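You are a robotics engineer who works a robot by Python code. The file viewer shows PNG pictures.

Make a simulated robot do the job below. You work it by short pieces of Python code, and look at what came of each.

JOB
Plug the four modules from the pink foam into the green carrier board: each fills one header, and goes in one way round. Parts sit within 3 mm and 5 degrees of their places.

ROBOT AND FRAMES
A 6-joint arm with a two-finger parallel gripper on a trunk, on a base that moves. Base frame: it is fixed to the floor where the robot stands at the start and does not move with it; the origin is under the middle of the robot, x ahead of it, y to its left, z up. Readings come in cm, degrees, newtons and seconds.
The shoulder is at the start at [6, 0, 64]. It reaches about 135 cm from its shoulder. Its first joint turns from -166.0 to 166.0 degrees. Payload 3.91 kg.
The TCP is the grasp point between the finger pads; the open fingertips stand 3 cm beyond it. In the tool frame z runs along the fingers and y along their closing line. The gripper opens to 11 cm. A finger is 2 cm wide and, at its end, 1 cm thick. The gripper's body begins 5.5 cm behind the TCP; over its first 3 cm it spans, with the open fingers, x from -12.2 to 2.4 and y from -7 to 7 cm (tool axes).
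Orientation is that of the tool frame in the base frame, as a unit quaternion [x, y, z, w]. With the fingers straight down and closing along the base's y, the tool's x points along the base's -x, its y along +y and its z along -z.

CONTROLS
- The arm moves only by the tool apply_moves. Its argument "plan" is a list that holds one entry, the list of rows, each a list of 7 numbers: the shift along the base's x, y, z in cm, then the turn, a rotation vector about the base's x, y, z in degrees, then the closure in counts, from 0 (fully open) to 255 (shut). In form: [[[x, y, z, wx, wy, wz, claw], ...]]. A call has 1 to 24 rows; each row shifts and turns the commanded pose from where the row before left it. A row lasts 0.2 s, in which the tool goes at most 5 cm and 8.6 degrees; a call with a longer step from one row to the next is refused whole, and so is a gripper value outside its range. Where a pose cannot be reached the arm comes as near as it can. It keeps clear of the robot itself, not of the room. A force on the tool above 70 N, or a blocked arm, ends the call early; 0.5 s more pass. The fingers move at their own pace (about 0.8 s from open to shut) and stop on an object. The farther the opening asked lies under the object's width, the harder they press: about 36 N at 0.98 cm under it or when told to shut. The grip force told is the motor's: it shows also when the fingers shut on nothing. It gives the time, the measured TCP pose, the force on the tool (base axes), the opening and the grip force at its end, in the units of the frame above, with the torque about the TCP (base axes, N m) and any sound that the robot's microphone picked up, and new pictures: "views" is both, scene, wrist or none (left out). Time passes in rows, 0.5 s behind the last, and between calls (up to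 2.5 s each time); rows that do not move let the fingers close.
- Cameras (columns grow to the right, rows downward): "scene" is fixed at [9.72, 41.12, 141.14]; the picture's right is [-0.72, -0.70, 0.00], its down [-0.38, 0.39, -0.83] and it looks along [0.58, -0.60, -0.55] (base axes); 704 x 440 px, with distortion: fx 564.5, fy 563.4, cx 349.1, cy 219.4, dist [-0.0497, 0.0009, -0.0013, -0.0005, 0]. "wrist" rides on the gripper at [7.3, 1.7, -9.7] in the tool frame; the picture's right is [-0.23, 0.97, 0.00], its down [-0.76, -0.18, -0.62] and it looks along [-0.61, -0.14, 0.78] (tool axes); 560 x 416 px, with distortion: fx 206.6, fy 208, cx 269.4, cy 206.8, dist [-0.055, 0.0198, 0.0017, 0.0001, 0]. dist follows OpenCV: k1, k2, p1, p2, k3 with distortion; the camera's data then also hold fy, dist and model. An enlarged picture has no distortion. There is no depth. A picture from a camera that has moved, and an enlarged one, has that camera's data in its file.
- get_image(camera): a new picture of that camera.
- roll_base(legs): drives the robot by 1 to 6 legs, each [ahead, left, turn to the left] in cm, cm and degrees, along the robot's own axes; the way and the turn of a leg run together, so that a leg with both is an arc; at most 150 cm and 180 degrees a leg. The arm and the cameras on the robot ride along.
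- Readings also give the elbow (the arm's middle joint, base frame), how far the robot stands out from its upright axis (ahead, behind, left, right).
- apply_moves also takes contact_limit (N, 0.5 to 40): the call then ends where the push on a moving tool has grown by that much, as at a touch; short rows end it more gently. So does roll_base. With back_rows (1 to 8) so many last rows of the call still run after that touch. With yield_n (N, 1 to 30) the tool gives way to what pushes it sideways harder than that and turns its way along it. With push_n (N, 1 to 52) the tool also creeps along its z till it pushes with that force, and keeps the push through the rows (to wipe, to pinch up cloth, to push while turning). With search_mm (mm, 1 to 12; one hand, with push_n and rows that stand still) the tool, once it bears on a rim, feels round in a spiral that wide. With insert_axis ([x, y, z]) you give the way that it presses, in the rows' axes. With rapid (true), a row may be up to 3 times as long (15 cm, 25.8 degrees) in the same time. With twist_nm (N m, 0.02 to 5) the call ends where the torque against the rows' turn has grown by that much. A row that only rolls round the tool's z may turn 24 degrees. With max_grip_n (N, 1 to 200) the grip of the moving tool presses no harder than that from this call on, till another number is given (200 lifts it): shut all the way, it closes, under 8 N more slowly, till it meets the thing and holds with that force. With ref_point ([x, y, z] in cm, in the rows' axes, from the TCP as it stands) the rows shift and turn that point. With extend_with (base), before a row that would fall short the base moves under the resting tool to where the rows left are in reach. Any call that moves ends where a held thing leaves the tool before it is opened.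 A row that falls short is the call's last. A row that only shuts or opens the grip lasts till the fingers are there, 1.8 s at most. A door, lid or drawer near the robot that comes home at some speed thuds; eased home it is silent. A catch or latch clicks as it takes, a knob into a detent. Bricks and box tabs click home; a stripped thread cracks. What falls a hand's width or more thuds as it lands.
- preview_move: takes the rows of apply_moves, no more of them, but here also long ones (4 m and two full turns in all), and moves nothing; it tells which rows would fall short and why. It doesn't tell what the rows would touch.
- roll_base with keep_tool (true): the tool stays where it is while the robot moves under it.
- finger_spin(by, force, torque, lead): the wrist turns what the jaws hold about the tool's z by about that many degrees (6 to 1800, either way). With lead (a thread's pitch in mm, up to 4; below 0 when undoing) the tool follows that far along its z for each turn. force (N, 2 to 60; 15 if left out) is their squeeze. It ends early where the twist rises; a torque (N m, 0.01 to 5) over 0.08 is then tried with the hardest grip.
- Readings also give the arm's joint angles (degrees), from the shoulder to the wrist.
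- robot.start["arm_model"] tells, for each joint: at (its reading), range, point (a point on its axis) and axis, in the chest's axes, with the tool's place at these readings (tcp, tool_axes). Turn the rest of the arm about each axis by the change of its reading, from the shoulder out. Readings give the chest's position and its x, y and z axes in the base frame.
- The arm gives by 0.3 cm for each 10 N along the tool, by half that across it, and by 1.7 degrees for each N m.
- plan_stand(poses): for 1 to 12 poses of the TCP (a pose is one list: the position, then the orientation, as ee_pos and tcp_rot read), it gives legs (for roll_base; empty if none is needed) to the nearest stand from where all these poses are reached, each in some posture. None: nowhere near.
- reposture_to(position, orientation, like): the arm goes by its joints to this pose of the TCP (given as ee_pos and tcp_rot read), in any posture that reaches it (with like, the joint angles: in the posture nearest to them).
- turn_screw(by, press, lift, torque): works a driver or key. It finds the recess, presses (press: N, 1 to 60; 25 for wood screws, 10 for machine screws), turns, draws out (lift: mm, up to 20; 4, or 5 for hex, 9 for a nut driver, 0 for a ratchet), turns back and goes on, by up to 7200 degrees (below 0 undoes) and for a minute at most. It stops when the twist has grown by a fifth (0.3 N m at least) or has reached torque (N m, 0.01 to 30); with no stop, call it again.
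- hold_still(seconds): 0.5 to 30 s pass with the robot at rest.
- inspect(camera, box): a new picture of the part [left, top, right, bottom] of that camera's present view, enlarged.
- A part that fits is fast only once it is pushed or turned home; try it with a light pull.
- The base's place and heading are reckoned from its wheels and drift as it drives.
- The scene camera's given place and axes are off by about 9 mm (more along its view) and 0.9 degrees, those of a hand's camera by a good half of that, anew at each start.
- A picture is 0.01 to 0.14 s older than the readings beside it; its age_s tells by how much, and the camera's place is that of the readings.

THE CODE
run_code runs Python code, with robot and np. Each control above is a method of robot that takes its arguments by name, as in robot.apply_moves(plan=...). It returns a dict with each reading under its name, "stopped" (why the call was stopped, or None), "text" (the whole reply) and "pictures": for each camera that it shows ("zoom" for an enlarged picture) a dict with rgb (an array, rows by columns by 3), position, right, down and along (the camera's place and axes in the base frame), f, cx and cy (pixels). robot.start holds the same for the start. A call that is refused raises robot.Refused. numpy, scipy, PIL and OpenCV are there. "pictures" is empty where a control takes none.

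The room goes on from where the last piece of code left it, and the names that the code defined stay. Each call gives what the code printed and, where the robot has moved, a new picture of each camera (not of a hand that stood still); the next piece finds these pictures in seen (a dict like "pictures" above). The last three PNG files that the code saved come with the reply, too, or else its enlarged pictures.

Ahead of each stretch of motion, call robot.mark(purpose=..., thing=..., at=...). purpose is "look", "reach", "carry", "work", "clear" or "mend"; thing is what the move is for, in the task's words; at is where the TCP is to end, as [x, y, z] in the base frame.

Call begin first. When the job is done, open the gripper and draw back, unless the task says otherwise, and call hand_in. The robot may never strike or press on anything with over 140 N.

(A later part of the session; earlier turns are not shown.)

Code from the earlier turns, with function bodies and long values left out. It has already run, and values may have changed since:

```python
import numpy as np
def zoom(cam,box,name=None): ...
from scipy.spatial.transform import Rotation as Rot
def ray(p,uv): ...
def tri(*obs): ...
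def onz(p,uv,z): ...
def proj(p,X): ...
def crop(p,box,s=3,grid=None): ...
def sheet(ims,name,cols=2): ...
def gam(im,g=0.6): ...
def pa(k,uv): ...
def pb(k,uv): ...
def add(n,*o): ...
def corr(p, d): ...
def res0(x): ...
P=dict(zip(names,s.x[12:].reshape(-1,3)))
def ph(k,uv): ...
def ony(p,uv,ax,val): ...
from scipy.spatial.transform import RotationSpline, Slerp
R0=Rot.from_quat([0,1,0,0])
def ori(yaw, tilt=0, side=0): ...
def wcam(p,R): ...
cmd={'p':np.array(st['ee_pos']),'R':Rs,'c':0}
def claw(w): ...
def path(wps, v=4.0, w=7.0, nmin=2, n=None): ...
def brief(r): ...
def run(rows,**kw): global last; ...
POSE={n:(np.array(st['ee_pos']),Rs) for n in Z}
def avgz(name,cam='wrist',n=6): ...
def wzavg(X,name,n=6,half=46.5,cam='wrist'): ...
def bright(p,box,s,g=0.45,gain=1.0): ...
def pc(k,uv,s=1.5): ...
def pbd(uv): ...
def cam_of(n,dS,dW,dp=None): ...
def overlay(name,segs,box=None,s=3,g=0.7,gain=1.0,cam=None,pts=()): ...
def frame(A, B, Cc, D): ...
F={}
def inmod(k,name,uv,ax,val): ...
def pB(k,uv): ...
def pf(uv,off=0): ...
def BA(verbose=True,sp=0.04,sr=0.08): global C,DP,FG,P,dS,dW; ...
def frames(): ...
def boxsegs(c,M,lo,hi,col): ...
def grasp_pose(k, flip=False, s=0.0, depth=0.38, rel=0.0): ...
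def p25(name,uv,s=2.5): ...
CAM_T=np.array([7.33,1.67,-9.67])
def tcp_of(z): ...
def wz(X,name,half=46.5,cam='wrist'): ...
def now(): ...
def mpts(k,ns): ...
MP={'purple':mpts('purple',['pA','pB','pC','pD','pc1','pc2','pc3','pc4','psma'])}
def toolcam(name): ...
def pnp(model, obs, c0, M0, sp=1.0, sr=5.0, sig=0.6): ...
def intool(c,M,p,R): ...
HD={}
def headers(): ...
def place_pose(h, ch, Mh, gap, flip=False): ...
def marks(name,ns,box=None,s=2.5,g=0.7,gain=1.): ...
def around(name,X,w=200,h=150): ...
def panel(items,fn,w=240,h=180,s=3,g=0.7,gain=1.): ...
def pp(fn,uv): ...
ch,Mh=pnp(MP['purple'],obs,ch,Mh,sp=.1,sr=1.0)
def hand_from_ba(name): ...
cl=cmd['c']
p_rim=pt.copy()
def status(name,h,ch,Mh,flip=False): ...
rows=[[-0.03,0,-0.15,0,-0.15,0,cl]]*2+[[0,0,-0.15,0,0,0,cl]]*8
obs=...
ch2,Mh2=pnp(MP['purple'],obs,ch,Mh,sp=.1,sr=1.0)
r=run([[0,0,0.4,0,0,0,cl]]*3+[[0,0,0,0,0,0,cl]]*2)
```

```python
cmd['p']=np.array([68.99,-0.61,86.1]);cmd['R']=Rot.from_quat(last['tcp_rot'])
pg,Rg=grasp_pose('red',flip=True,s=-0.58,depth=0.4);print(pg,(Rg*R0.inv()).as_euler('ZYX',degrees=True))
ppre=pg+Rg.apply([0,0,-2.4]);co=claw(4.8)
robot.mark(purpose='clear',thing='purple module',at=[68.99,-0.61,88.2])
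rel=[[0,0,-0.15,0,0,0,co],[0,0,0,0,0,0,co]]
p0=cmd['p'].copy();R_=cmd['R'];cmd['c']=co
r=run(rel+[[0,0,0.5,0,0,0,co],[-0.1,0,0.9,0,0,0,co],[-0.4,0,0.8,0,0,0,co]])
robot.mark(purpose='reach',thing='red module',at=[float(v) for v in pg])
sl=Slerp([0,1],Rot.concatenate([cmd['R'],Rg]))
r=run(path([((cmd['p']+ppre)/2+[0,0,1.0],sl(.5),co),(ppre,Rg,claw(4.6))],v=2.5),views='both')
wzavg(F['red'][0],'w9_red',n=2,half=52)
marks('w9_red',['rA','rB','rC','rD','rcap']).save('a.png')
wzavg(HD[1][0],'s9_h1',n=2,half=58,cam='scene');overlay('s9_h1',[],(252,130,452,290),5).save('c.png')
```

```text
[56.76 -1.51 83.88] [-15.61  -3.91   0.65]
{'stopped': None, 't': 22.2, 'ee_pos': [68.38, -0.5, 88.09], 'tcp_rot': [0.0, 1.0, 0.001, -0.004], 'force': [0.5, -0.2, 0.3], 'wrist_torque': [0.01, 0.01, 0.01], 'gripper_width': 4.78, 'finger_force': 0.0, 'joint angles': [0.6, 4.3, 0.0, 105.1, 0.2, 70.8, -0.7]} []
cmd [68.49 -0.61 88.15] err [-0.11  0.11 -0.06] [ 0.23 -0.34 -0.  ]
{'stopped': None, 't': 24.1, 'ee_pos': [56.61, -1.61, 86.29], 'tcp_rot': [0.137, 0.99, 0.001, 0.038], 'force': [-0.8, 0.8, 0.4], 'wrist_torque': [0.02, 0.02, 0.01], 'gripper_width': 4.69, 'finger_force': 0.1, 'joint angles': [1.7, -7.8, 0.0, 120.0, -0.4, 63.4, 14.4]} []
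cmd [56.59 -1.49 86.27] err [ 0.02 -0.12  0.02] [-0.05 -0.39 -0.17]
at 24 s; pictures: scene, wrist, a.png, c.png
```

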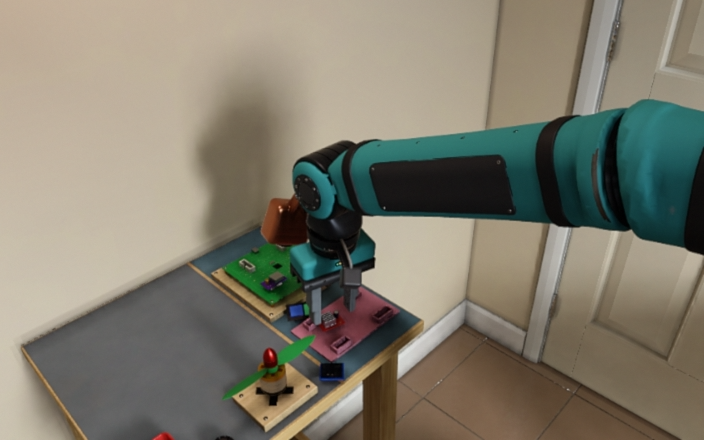

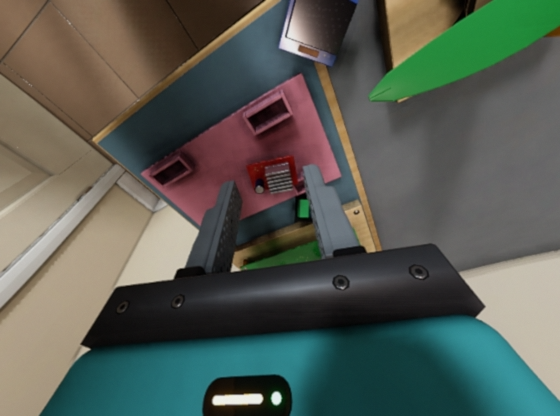

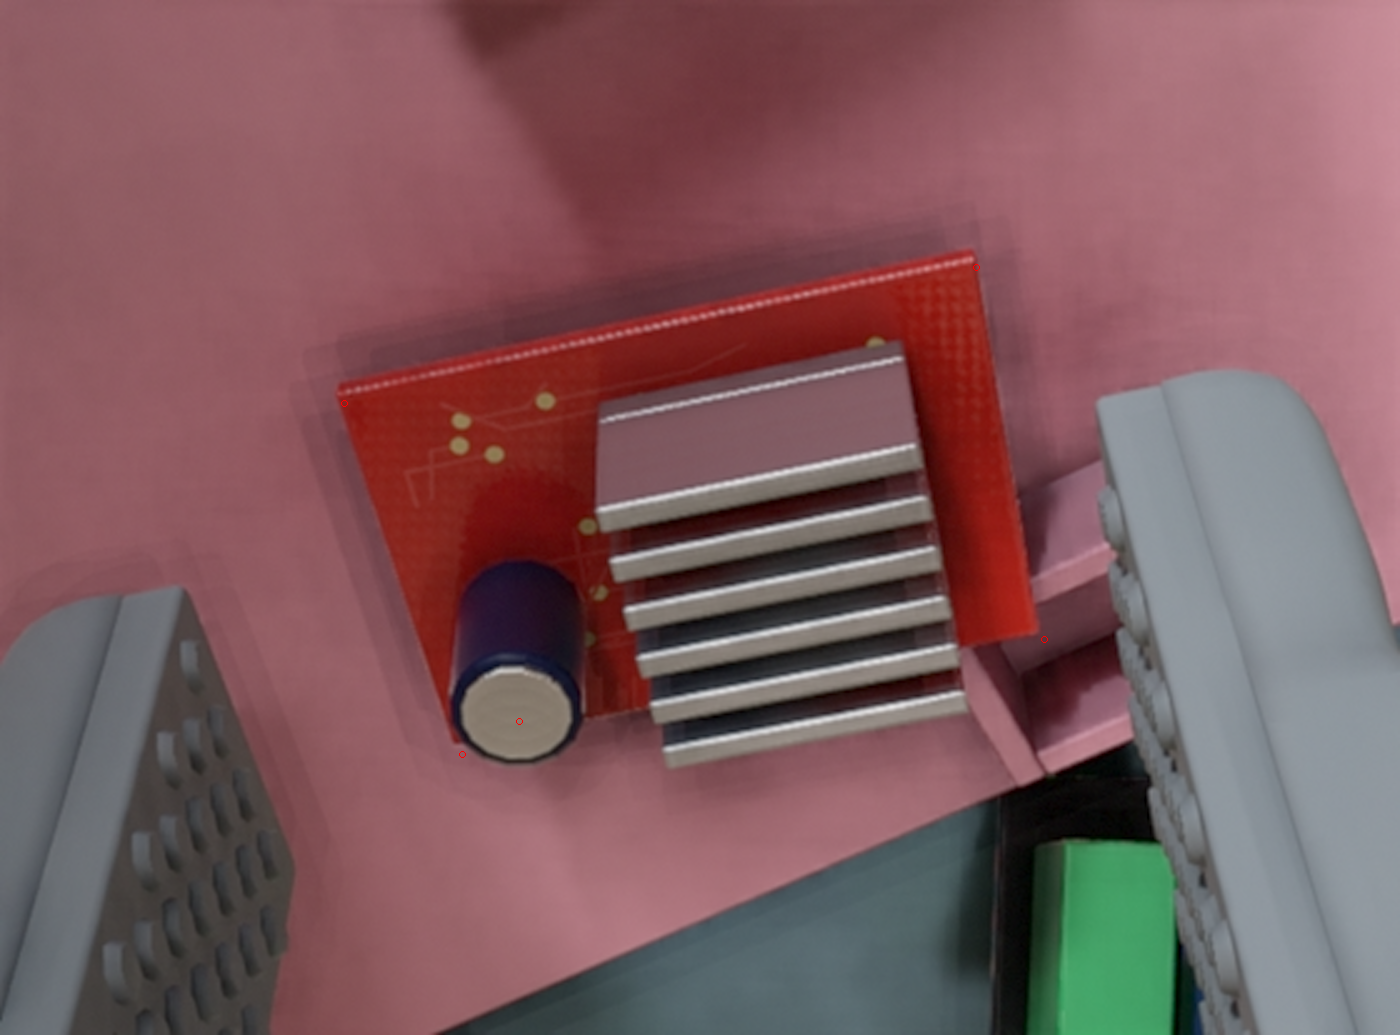

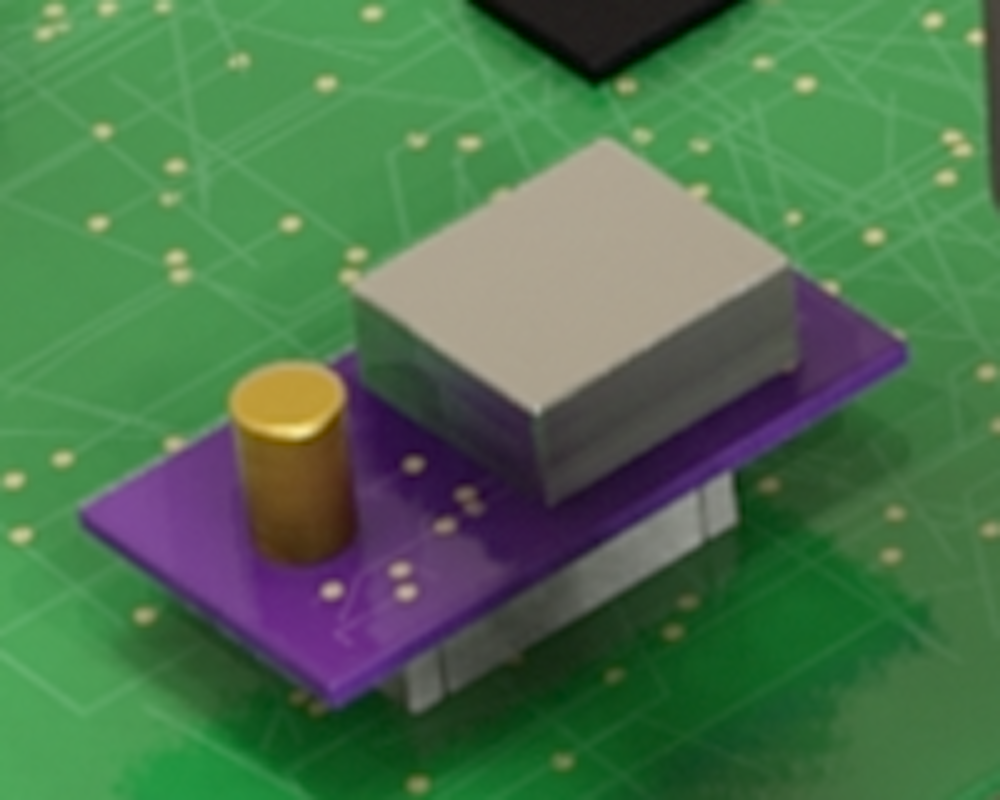

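```python
for n,uv in [('rA',(1039,632)),('rB',(976,263)),('rC',(336,398)),('rD',(455,745)),('rcap',(516,714))]: add(n,p25('w9_red',uv))
for n,a,b,c_ in [('rh1',(596,513),(991,208),(758,155)),('rh2',(918,444),(796,287),(919,167)),('rh3',(966,711),(699,153),(856,354)),('rh4',(668,768),(889,80),(699,347)),
                 ('rv1',(462,421),(1078,287),(641,138)),('rv2',(459,446),(1075,272),(630,154)),('rv3',(494,454),(1049,272),(644,166)),('rv4',(545,401),(1026,309),(686,138))]:
    add(n,p25('w9_red',a),pa(1,b),pb(1,c_))
wzavg(F['blue'][0],'w9_blue',n=2);wzavg(P['proptip']+[0,1.5,0],'w9_prop',n=1,half=100)
marks('w9_blue',['bA','bB','bC','bd1','bd2','bd3']).save('b.png');marks('w9_prop',['proptip']).save('c.png')
BA(('r',),sp=0.07,sr=0.1);frames();headers()
MP['red']=mpts('red',[n for n in P if n[0]=='r']);print(MP['red'],F['red'])
pg,Rg=grasp_pose('red',flip=True,s=-0.55,depth=0.4);pe,Re=hand_from_ba('w9_red');print(pg,pe,pg-pe,np.degrees((Rg*Re.inv()).as_rotvec()))
```

```text
dS [ 0.41  0.45  0.92  0.79 -1.13  0.71] dW [-0.09 -0.54 -0.2  -0.07  0.01 -0.21] FG [0.97 5.56 3.07] sd [0.03 0.05 0.05 0.08 0.11 0.07 0.01 0.02 0.06] rms 0.7633816494389088
{'w': array([ 0.04, -0.03,  0.05, -0.01,  0.01, -0.12]), 'w1': array([ 0.  , -0.  ,  0.01, -0.  , -0.06, -0.07]), 'w3': array([ 0.01,  0.06, -0.04, -0.01,  0.01,  0.05]), 'w4': array([ 0.02, -0.04, -0.01, -0.01,  0.05, -0.02]), 'w6': array([-0.03, -0.07, -0.01, -0.01,  0.07,  0.01]), 'w7': array([-0.01,  0.05, -0.02,  0.  , -0.04, -0.04]), 'w8': array([-0.12, -0.06,  0.1 ,  0.06, -0.09,  0.01]), 'w9': array([ 0.05,  0.01,  0.02, -0.02, -0.01,  0.06])}
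tips [[-0.0, -0.3], [-0.3, -0.4], [0.1, -0.1], [0.8, 0.6], [0.4, 0.3], [-0.5, 0.1], [0.6, -0.1], [2.3, -0.9], [-0.7, -0.5], [-0.4, 0.4]]
rA [59.23 -0.21 81.39] [0.3, 0.7, 0.6, 0.1]
rB [56.79  0.47 81.23] [1.4, 0.4, 0.8]
rC [55.77 -3.15 81.18] [0.8, 0.7, 0.2, 0.5]
rcap [57.47 -2.94 82.41] [0.6, 0.3, 1.0, 0.7]
rD [58.22 -3.83 81.35] [0.8, 0.7, 0.4]
rh1 [56.44 -1.81 82.5 ] [0.3, 0.5, 0.4]
rh2 [56.95 -0.09 82.46] [0.4, 0.6, 0.2]
rh3 [58.66 -0.59 82.56] [0.6, 0.8, 0.5]
rh4 [58.19 -2.3  82.54] [0.3, 0.5, 0.7]
rv1 [56.24 -2.57 81.24] [0.2, 0.2, 0.1]
rv2 [56.37 -2.68 81.25] [0.3, 0.5, 0.2]
rv3 [56.52 -2.52 81.25] [0.4, 0.6, 0.1]
rv4 [56.36 -2.08 81.25] [0.1, 0.2, 0.2]
yaw 0.06311686206153944 {0: array([69.81, -7.8 , 82.97]), 1: array([69.59, -0.63, 82.97]), 2: array([76.79, -8.  , 82.97]), 3: array([76.58, -0.43, 82.97])}
{'rA': array([-1.88,  1.27, -0.  ]), 'rB': array([-1.87, -1.27,  0.  ]), 'rC': array([ 1.88, -1.27, -0.  ]), 'rcap': array([1.2 , 0.38, 1.12]), 'rD': array([1.87, 1.27, 0.  ]), 'rh1': array([ 0.4 , -0.9 ,  1.28]), 'rh2': array([-1.4 , -0.88,  1.22]), 'rh3': array([-1.38,  0.91,  1.2 ]), 'rh4': array([0.4 , 0.91, 1.2 ]), 'rv1': array([ 1.2 , -0.97,  0.03]), 'rv2': array([ 1.27, -0.81,  0.03]), 'rv3': array([ 1.08, -0.71,  0.03]), 'rv4': array([ 0.7 , -0.99,  0.04])} (array([57.5 , -1.68, 81.28]), array([[-0.27,  0.96, -0.07],
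       [-0.96, -0.27,  0.01],
       [-0.01,  0.07,  1.  ]]), np.float64(3.7536584610068675), np.float64(2.5421247036951446))
[56.8  -1.52 83.88] [56.78 -1.63 86.26] [ 0.02  0.11 -2.38] [0.19 0.44 0.17]
at 24 s; pictures: b.png, c.png
```

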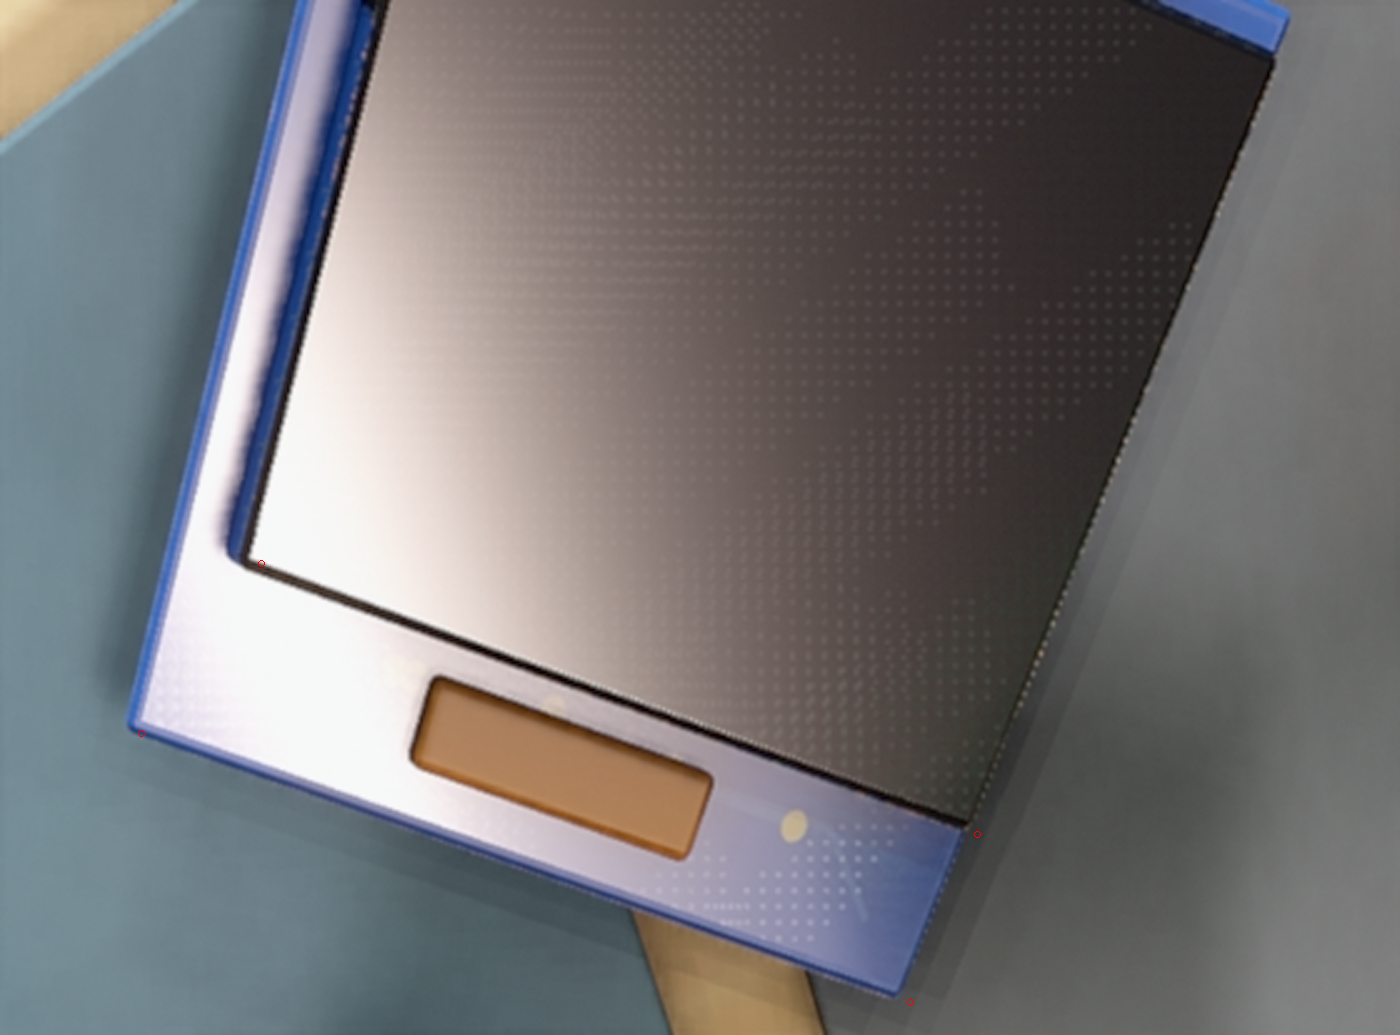

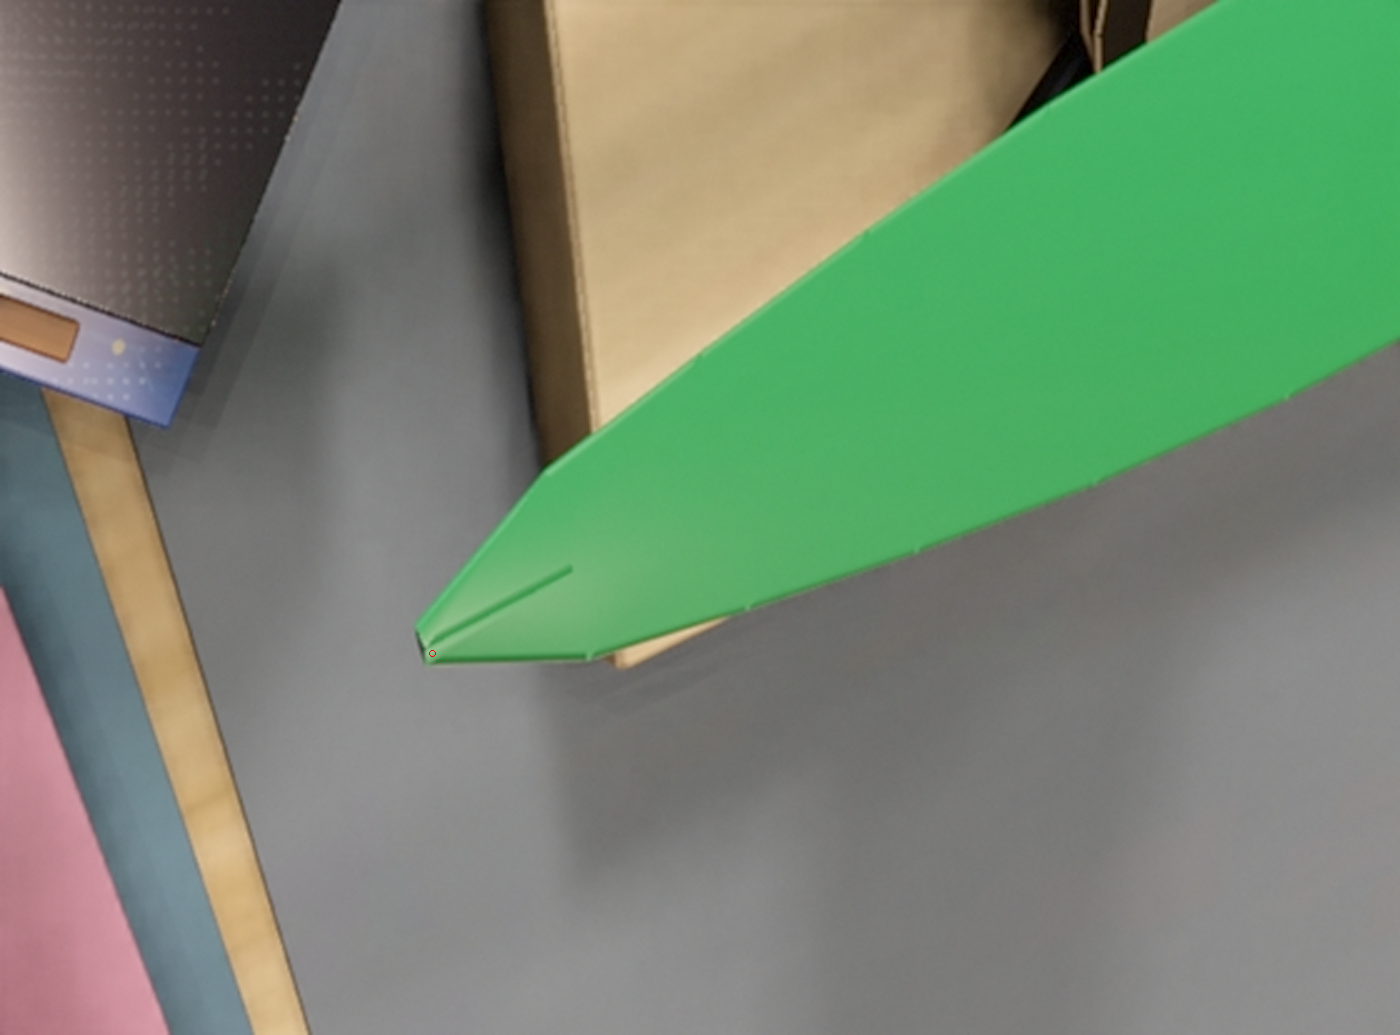

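```python
for n,uv in [('bA',(899,999)),('bB',(126,726)),('bd1',(967,826)),('bd2',(243,563)),('bd4',(1277,62))]: add(n,p25('w9_blue',uv))
add('bD',p25('w9_blue',(1292,12)),pa(3,(674,862)))
cmd['p'],cmd['R']=pe.copy(),Re
r=run(path([(pg-[0,0,0.06],Rg,claw(4.6))],v=1.2),contact_limit=6)
print('off',np.array(r['ee_pos'])-pg,now()[0]-pg)
if not r['stopped']:
    r=run([[0,0,0,0,0,0,claw(2.5)]]*2,views='wrist')
    wzavg(F['red'][0],'w10_red',n=2,half=50);marks('w10_red',list(MP['red'])).save('a.png')
```

```text
{'stopped': None, 't': 25.6, 'ee_pos': [56.5, -1.45, 84.05], 'tcp_rot': [0.134, 0.99, 0.003, 0.034], 'force': [1.1, 0.0, 0.1], 'wrist_torque': [-0.02, -0.03, -0.02], 'gripper_width': 4.69, 'finger_force': 0.0, 'joint angles': [1.5, -7.1, 0.0, 121.9, -0.1, 61.3, 14.0]} []
cmd [56.8  -1.52 83.82] err [-0.3   0.07  0.23] [ 0.13 -0.12  0.27]
off [-0.3   0.07  0.17] [-0.36  0.22  0.13]
{'stopped': None, 't': 26.4, 'ee_pos': [56.46, -1.41, 84.03], 'tcp_rot': [0.134, 0.991, 0.002, 0.032], 'force': [-0.1, 0.1, 0.2], 'wrist_torque': [0.0, -0.03, 0.04], 'gripper_width': 3.67, 'finger_force': 36.3, 'joint angles': [1.6, -7.0, 0.0, 121.9, -0.1, 61.3, 13.9]} []
cmd [56.8  -1.52 83.82] err [-0.34  0.11  0.21] [0.05 0.12 0.28]
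at 26 s; pictures: scene, wrist, a.png
```

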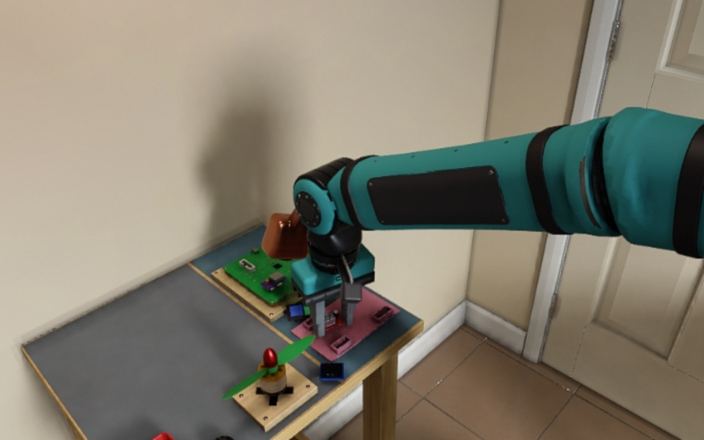

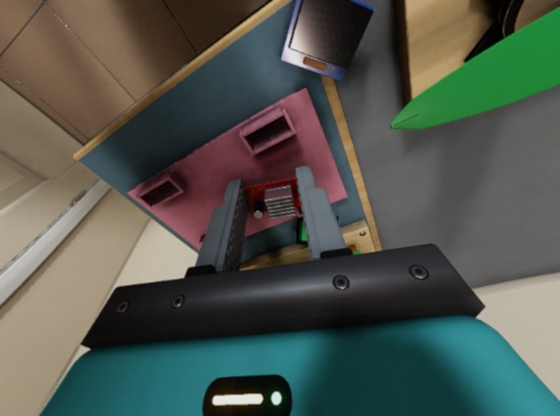

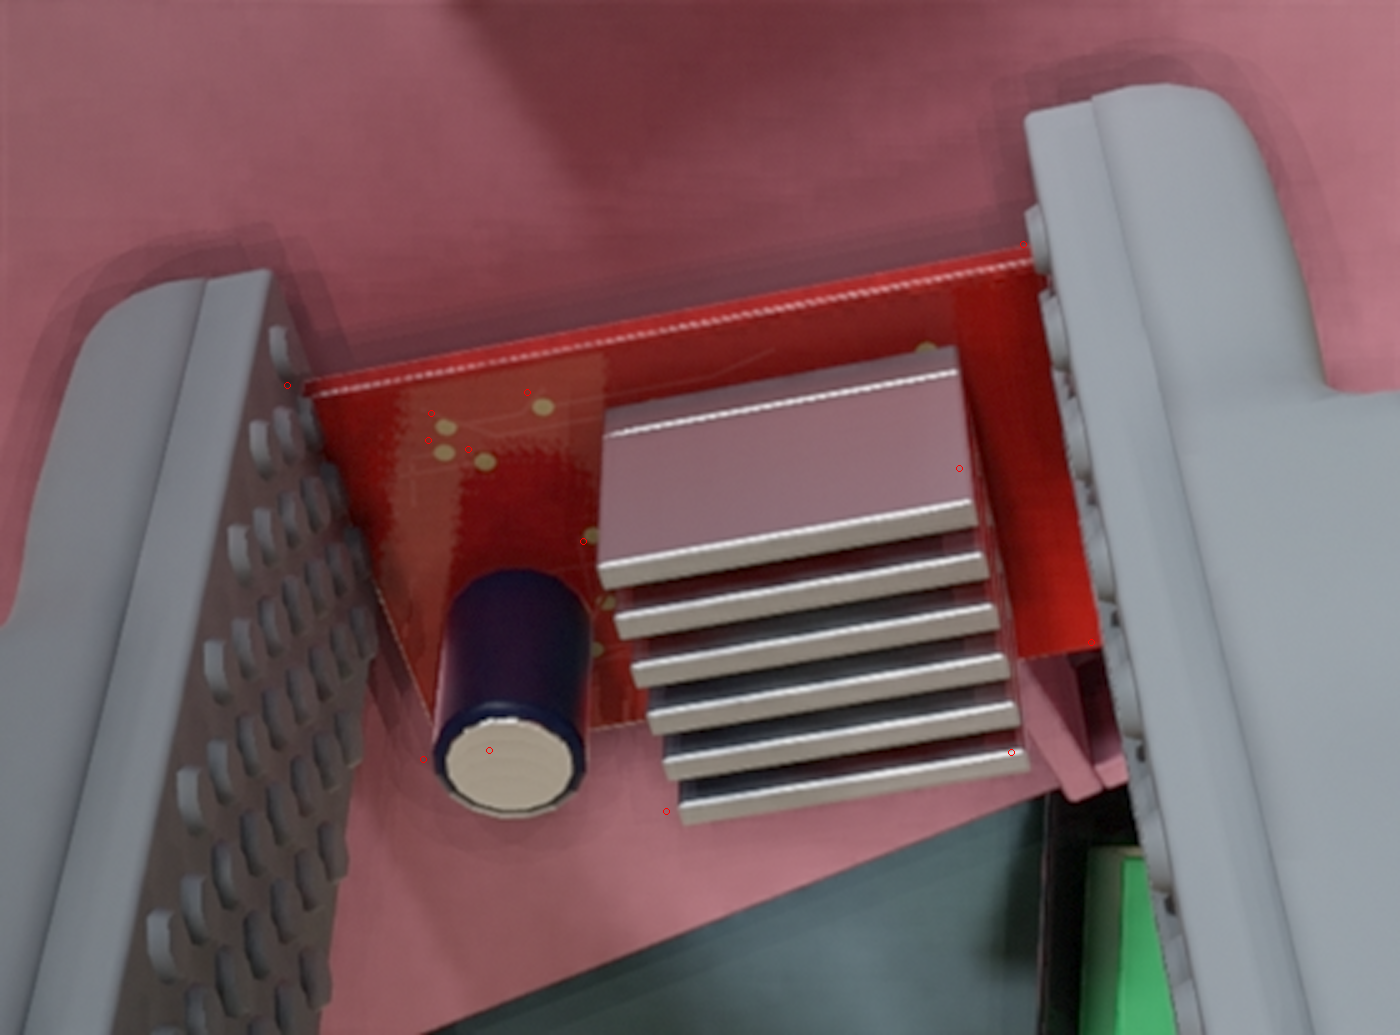

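```python
pe=(np.array(last['ee_pos'])+POSE['w10_red'][0])/2;Re=POSE['w10_red'][1]
c0,M0=intool(*F['red'][:2],pe,Re)
obs=[(n,p25('w10_red',uv)) for n,uv in [('rh1',(597,568)),('rh2',(972,498)),('rh3',(1031,769)),('rh4',(684,826)),('rcap',(509,766)),('rv1',(446,427)),('rv2',(444,452)),('rv3',(485,461)),('rv4',(543,407))]]
ch,Mh=pnp(MP['red'],obs,c0,M0,sp=.15,sr=2);print(ch,Mh.round(3))
wzavg(F['blue'][0],'w10_blue',n=2,half=55)
ph_,Rh=place_pose(3,ch,Mh,1.2);print(ph_,(Rh*R0.inv()).as_euler('ZYX',degrees=True))
cmd['p'],cmd['R']=pe.copy(),Re
cl=cmd['c'];Rc=cmd['R'];sl=Slerp([0,1],Rot.concatenate([Rc,Rh]))
rows=path([(cmd['p']+[0,0,1.6],Rc,cl),(cmd['p']+[2.5,0.2,4.8],sl(0.12),cl),(ph_+[-7,-0.2,2.0],sl(0.65),cl),(ph_+[-1.5,0,1.2],sl(0.95),cl),(ph_,Rh,cl)],v=3)
print(len(rows),robot.preview_move(plan=[rows])['text'])
def trace(rows):
    p=cmd['p'].copy();R=cmd['R'];out=[]
    for a in rows:
        p=p+a[:3];R=Rot.from_rotvec(np.radians(a[3:6]))*R;out.append((p.copy(),R))
    return out
for p,R in trace(rows):print(p+R.apply(ch+[0,0,.9]),'cam',p+R.apply(CAM_T))
```

```text
pnp shift [ 0.06  0.07 -0.16 -1.85  2.68 -1.  ] sd [0.02 0.01 0.03 0.27 0.3  0.23] res px [0.6 0.8 0.3 0.7 1.  0.5 0.5 0.4 0.2]
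[-0.78  0.01  2.6 ] [[-0.01 -1.   -0.04]
 [-1.    0.01 -0.03]
 [ 0.03  0.04 -1.  ]]
[76.66  0.46 87.63] [-90.57  -2.5   -1.74]
15 every row is in reach
[57.5  -1.6  81.46] cam [49.31  2.19 94.12]
[57.78 -1.62 83.16] cam [49.76  2.5  95.84]
[59.7  -1.56 85.26] cam [52.19  3.37 97.95]
[61.3  -1.47 85.57] cam [54.42  4.24 98.29]
[62.9  -1.32 85.79] cam [56.72  5.11 98.53]
[64.49 -1.13 85.95] cam [59.09  5.93 98.71]
[66.07 -0.93 86.06] cam [61.51  6.68 98.83]
[67.62 -0.76 86.13] cam [63.96  7.32 98.91]
[69.13 -0.63 86.17] cam [66.42  7.8  98.95]
[70.58 -0.57 86.16] cam [68.84  8.11 98.95]
[71.9  -0.53 86.07] cam [71.16  8.3  98.84]
[73.21 -0.49 85.85] cam [73.47  8.38 98.62]
[74.68 -0.47 85.49] cam [75.94  8.33 98.25]
[75.87 -0.47 84.85] cam [77.73  8.24 97.59]
[76.56 -0.47 84.17] cam [78.7   8.18 96.92]
at 26 s; pictures: scene, wrist, 192_zoom.png, 194_zoom.png
```

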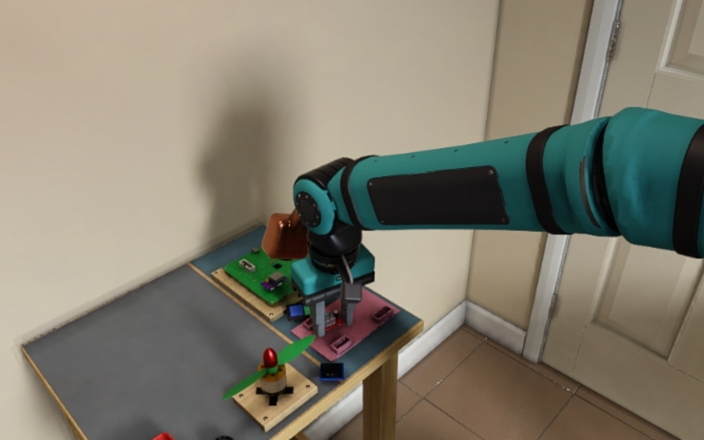

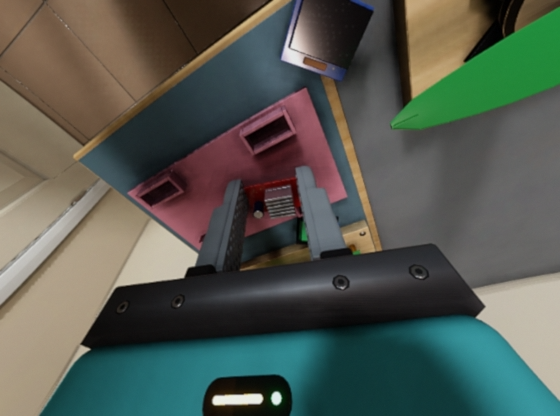

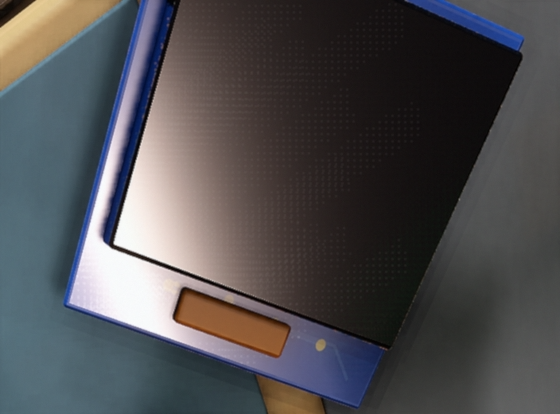

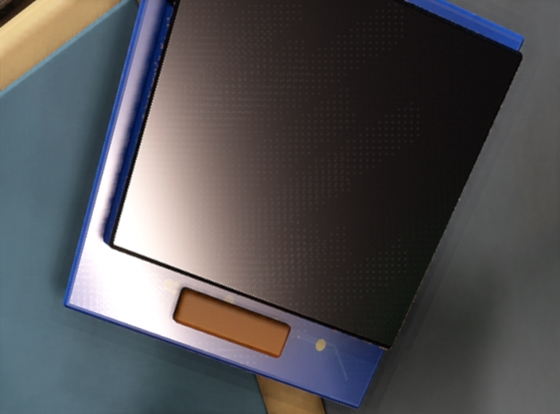

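```python
robot.mark(purpose='carry',thing='red module',at=[float(v) for v in place_pose(3,ch,Mh,-0.72)[0]])
r=run(rows,views='both')
wzavg(HD[3][0]+[0,-0.8,0],'w11_h3',n=3,half=50);wzavg(HD[0][0],'w11_h0',n=1);wzavg(HD[2][0],'w11_h2',n=1);wzavg(P['s_np'],'w11_snp',n=1);wzavg(P['s_fm'],'w11_sfm',n=1)
marks('w11_h3',['h30','h31','h32','h33']).save('a.png')
panel([('w11_h0',HD[0][0],['h00','h01','h02','h03']),('w11_h2',HD[2][0],['h21','h22','h23']),('w11_snp',(P['s_np']+[-0.3,0.3,-.2]),['s_np','c_np']),('w11_sfm',P['s_fm'],['s_fm','c_fm'])],'b.png',h=200)
```

```text
{'stopped': None, 't': 30.0, 'ee_pos': [76.74, 0.41, 87.48], 'tcp_rot': [0.711, 0.703, -0.027, 0.005], 'force': [-0.2, 0.5, -0.1], 'wrist_torque': [-0.01, 0.02, 0.02], 'gripper_width': 3.67, 'finger_force': 36.0, 'joint angles': [-1.1, 12.6, 0.0, 95.4, -2.6, 73.7, 92.5]} []
cmd [76.66  0.46 87.63] err [ 0.08 -0.05 -0.15] [-0.1   0.03 -0.04]
at 30 s; pictures: scene, wrist, a.png, b.png
```

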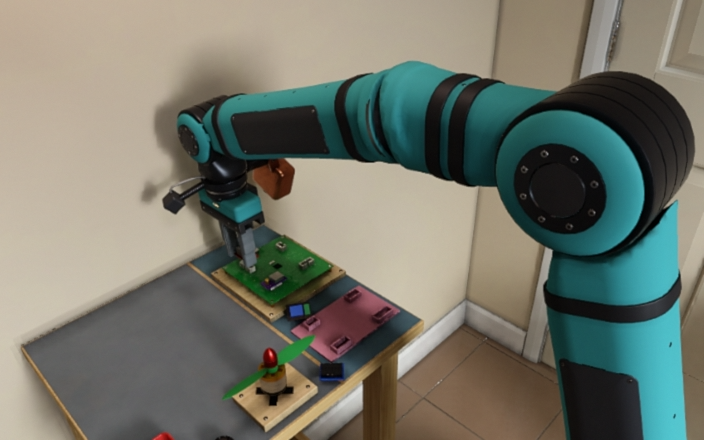

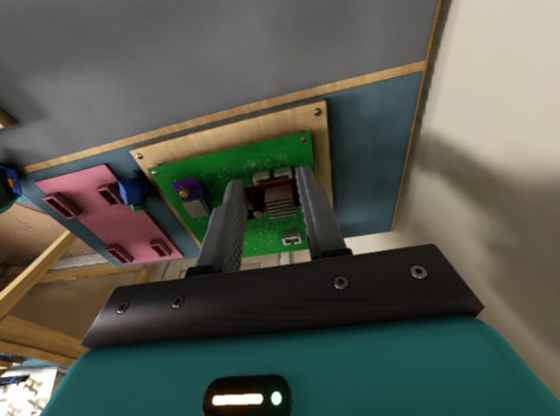

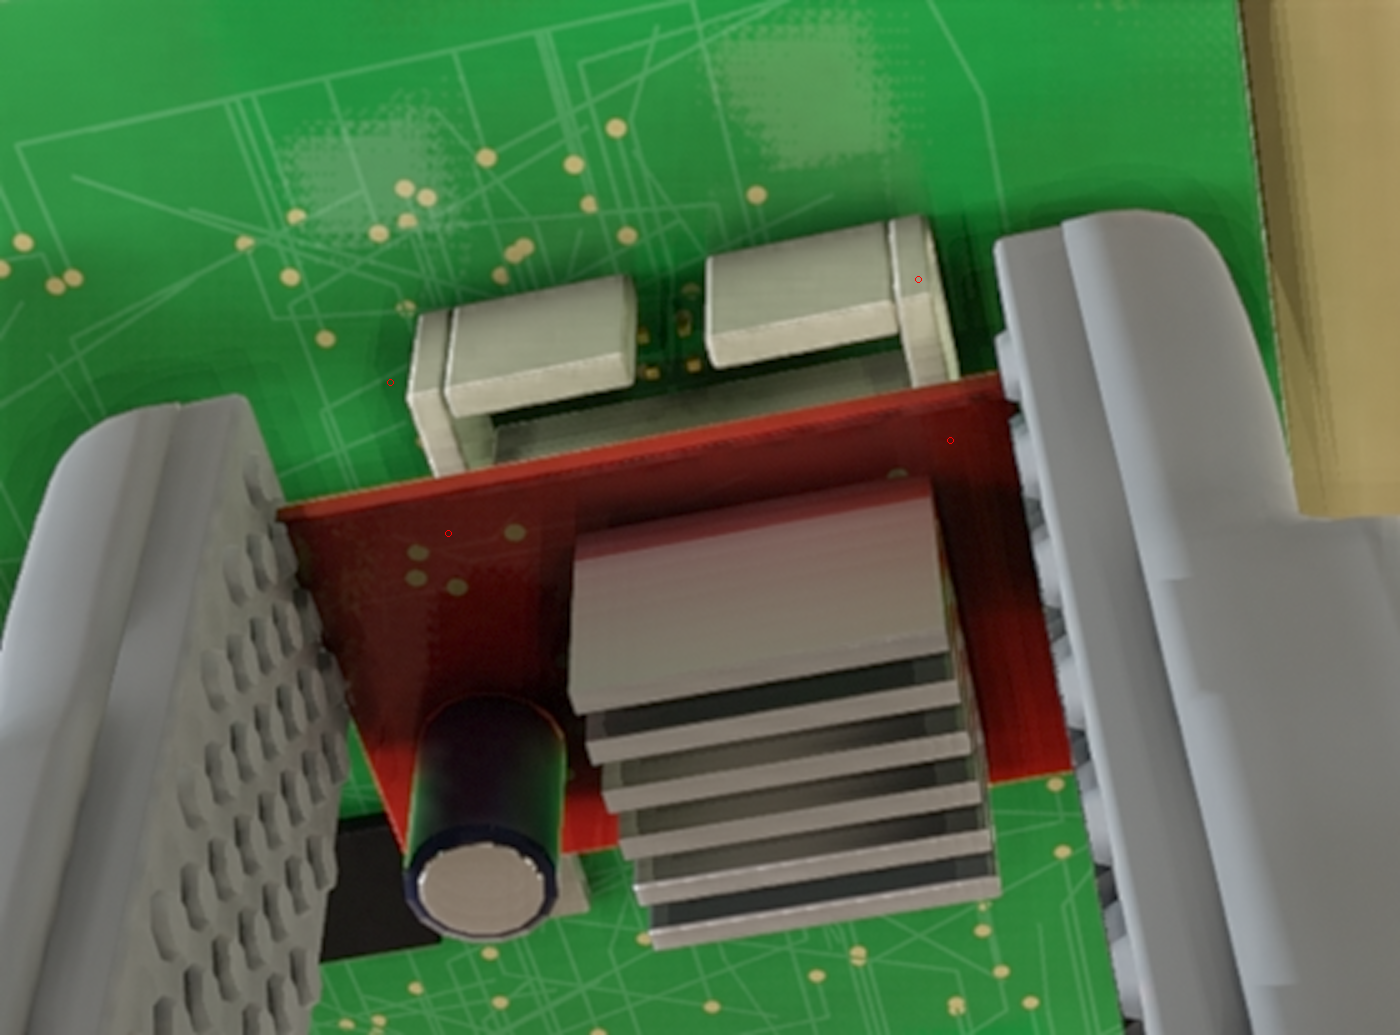

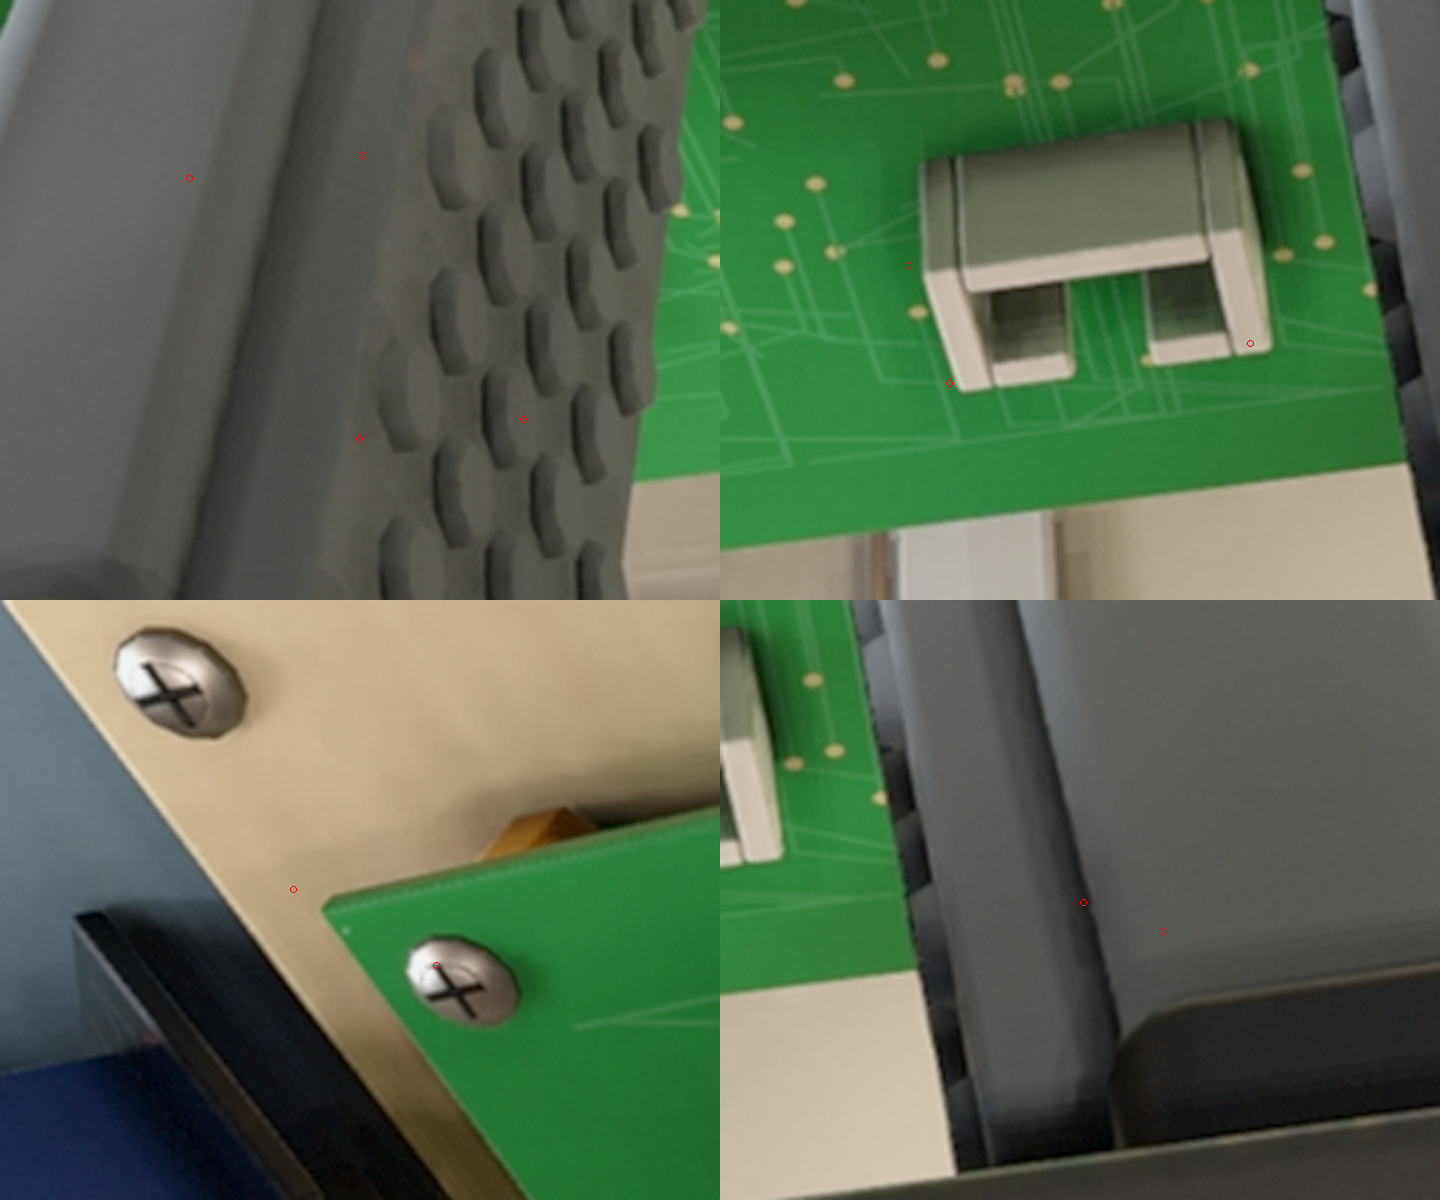

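```python
add('h33',p25('w11_h3',(406,396)));add('h30',p25('w11_h3',(940,289)))
for n,uv in [('h23',(922,274)),('h20',(1256,226)),('h21',(1272,351)),('h22',(962,393)),('s_np',(457,988)),('c_np',(321,910))]: add(n,pp('b.png',uv))
BA(('h2','h3'),sp=0.07,sr=0.1);frames()
def headers():
    yaw=np.arctan2(*(P['s_fm']-P['s_nm'])[[1,0]]);Rz=Rot.from_euler('z',yaw).as_matrix()
    zt=np.mean([P[n][2] for n in P if n[0]=='h'])
    for k,key in {0:180,1:0,2:-90,3:90}.items():
        cen=np.mean([P[f'h{k}{j}'] for j in range(4)],0)
        HD[k]=(np.r_[cen[:2],zt],Rz@Rot.from_euler('z',key+90,degrees=True).as_matrix())
    print('yaw',np.degrees(yaw),{k:v[0] for k,v in HD.items()})
headers();MP['red']=mpts('red',list(MP['red']))
obs=[(n,p25('w11_h3',uv)) for n,uv in [('rh1',(568,693)),('rh2',(944,623)),('rh3',(1002,894)),('rh4',(656,951)),('rcap',(481,890)),('rv1',(418,552)),('rv2',(416,578)),('rv3',(457,587)),('rv4',(515,533))]]
ch,Mh=pnp(MP['red'],obs,ch,Mh,sp=.1,sr=1.0);print(ch,Mh.round(3))
pe,Re=hand_from_ba('w11_h3');pt,Rt=place_pose(3,ch,Mh,0);status('w11_h3',3,ch,Mh)
print('reading',last['ee_pos'],'to rim',pt-pe,'turn',np.degrees((Rt*Re.inv()).as_rotvec()))
cw=pe+Re.apply(ch);Mw=Re.as_matrix()@Mh;_,_,L,Wd=F['red']
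overlay('w11_h3',boxsegs(cw,Mw,(-L/2,-Wd/2,-.16),(L/2,Wd/2,0),'yellow')+boxsegs(*HD[3],(-1.5,-.54,-.86),(1.5,.54,0),'red'),s=2.5).save('a.png')
```

```text
dS [ 0.42  0.31  0.95  0.72 -1.14  0.72] dW [-0.08 -0.54 -0.22 -0.09 -0.02 -0.17] FG [0.97 5.56 3.05] sd [0.03 0.04 0.05 0.07 0.1  0.07 0.01 0.02 0.06] rms 0.7637605672318676
{'w': array([ 0.03, -0.03,  0.04, -0.01,  0.01, -0.1 ]), 'w1': array([ 0.01, -0.01,  0.01, -0.01, -0.07, -0.06]), 'w11': array([-0.05,  0.08, -0.01,  0.01, -0.02, -0.08]), 'w3': array([ 0.01,  0.05, -0.04, -0.01,  0.01,  0.05]), 'w4': array([ 0.02, -0.05, -0.01, -0.01,  0.05, -0.02]), 'w6': array([-0.02, -0.09, -0.02,  0.01,  0.08,  0.04]), 'w7': array([ 0.  ,  0.03, -0.03, -0.  , -0.04, -0.02]), 'w8': array([-0.1 , -0.07,  0.09,  0.06, -0.08,  0.03]), 'w9': array([ 0.04,  0.01,  0.05, -0.05, -0.02,  0.01])}
tips [[0.0, -0.4], [-0.1, -0.5], [0.3, 0.1], [1.1, 0.8], [0.3, 0.2], [-0.5, 0.0], [0.5, 0.1], [2.3, -0.9], [-0.7, -0.5], [-0.3, 0.5]]
h20 [77.79 -7.53 82.91] [0.1, 0.0]
h21 [77.72 -8.56 82.98] [0.3, 1.1, 0.5]
h22 [75.91 -8.57 82.98] [0.5, 1.0, 0.3]
h23 [75.9  -7.47 82.98] [0.2, 0.9, 0.3]
h30 [78.16  0.08 82.93] [0.6, 0.6, 0.6, 0.1]
h31 [78.11 -0.99 82.98] [0.3, 0.6, 0.3, 0.2]
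h32 [75.11 -1.01 82.97] [0.1, 0.3, 0.3, 0.7, 0.4]
h33 [75.08  0.09 82.96] [0.5, 0.4, 0.3, 0.2, 0.8, 0.0]
yaw 0.04508366268898081 {0: array([69.81, -7.82, 82.97]), 1: array([69.6 , -0.65, 82.97]), 2: array([76.83, -8.03, 82.97]), 3: array([76.61, -0.46, 82.97])}
pnp shift [-0.01 -0.   -0.01 -0.07 -0.04 -0.03] sd [0.02 0.01 0.02 0.25 0.28 0.2 ] res px [0.4 0.5 0.1 0.6 1.  0.5 0.3 0.2 0.4]
[-0.78  0.01  2.59] [[-0.01 -1.   -0.04]
 [-1.    0.01 -0.03]
 [ 0.03  0.04 -1.  ]]
hand [76.72  0.36 87.51] plug end - header top [ 0.02 -0.08  1.08] tilt [-0.06  0.06 -0.01]
reading [76.74, 0.41, 87.48] to rim [-0.03  0.08 -1.08] turn [ 0.06 -0.06  0.01]
at 30 s; pictures: a.png
```

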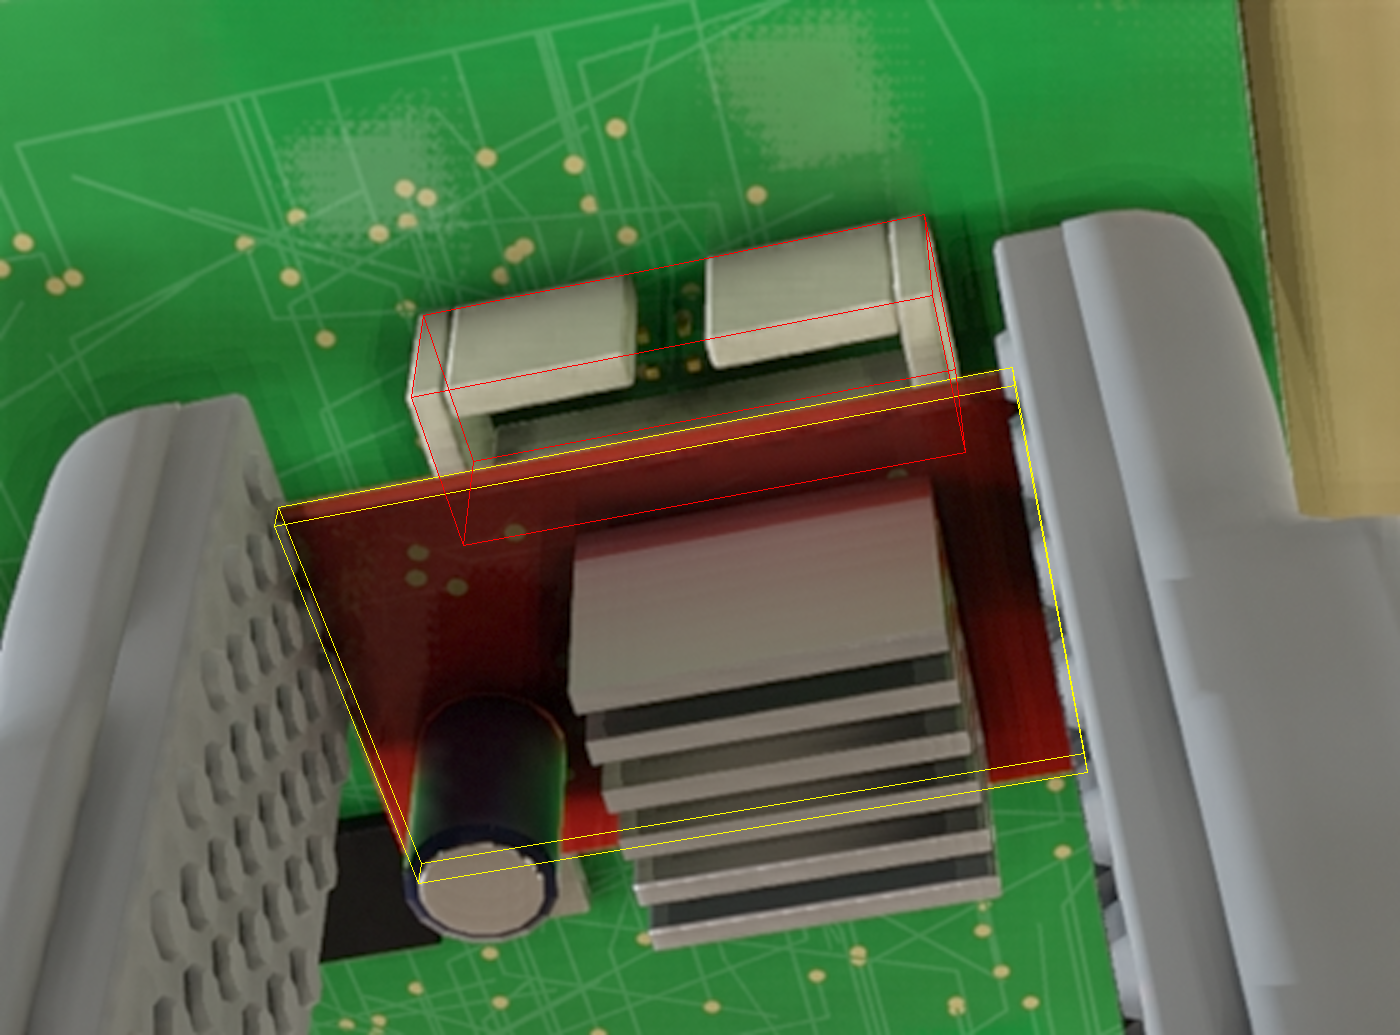

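```python
cl=cmd['c'];p_rim=pt.copy()
rows=[[-0.02,0.05,-0.35,0,0,0,cl],[-0.01,0.03,-0.35,0,0,0,cl]]+[[0,0,-0.2,0,0,0,cl]]*6
r=run(rows,contact_limit=6,views='wrist')
print('rel rim',np.array(r['ee_pos'])-p_rim,now()[0]-p_rim)
wzavg(HD[3][0]+[0,-0.3,0.5],'w12_h3',n=2,half=50);wzavg(HD[2][0],'w12_h2',n=1);wzavg(P['s_np'],'w12_snp',n=1)
marks('w12_h3',['h30','h33']).save('a.png')
panel([('w12_h2',HD[2][0],['h20','h21','h22','h23']),('w12_snp',(P['s_np']+[-0.3,0.3,-.2]),['s_np','c_np'])],'b.png',h=200)
```

```text
{'stopped': "stopped in row 8: the force on the tool changed by as much as was asked; the commanded pose now lies on the row's line, as far along as the tool got", 't': 32.0, 'ee_pos': [76.52, 0.42, 86.6], 'tcp_rot': [0.71, 0.703, -0.027, 0.004], 'force': [-0.3, 2.6, 1.7], 'wrist_torque': [0.09, 0.06, 0.01], 'gripper_width': 3.67, 'finger_force': 35.8, 'joint angles': [-1.1, 12.8, 0.0, 96.3, -2.5, 72.7, 92.5]} []
cmd [76.52  0.42 86.6 ] err [0. 0. 0.] [0. 0. 0.]
rel rim [-0.17 -0.02  0.17] [-0.1  -0.05  0.  ]
at 32 s; pictures: scene, wrist, a.png, b.png
```

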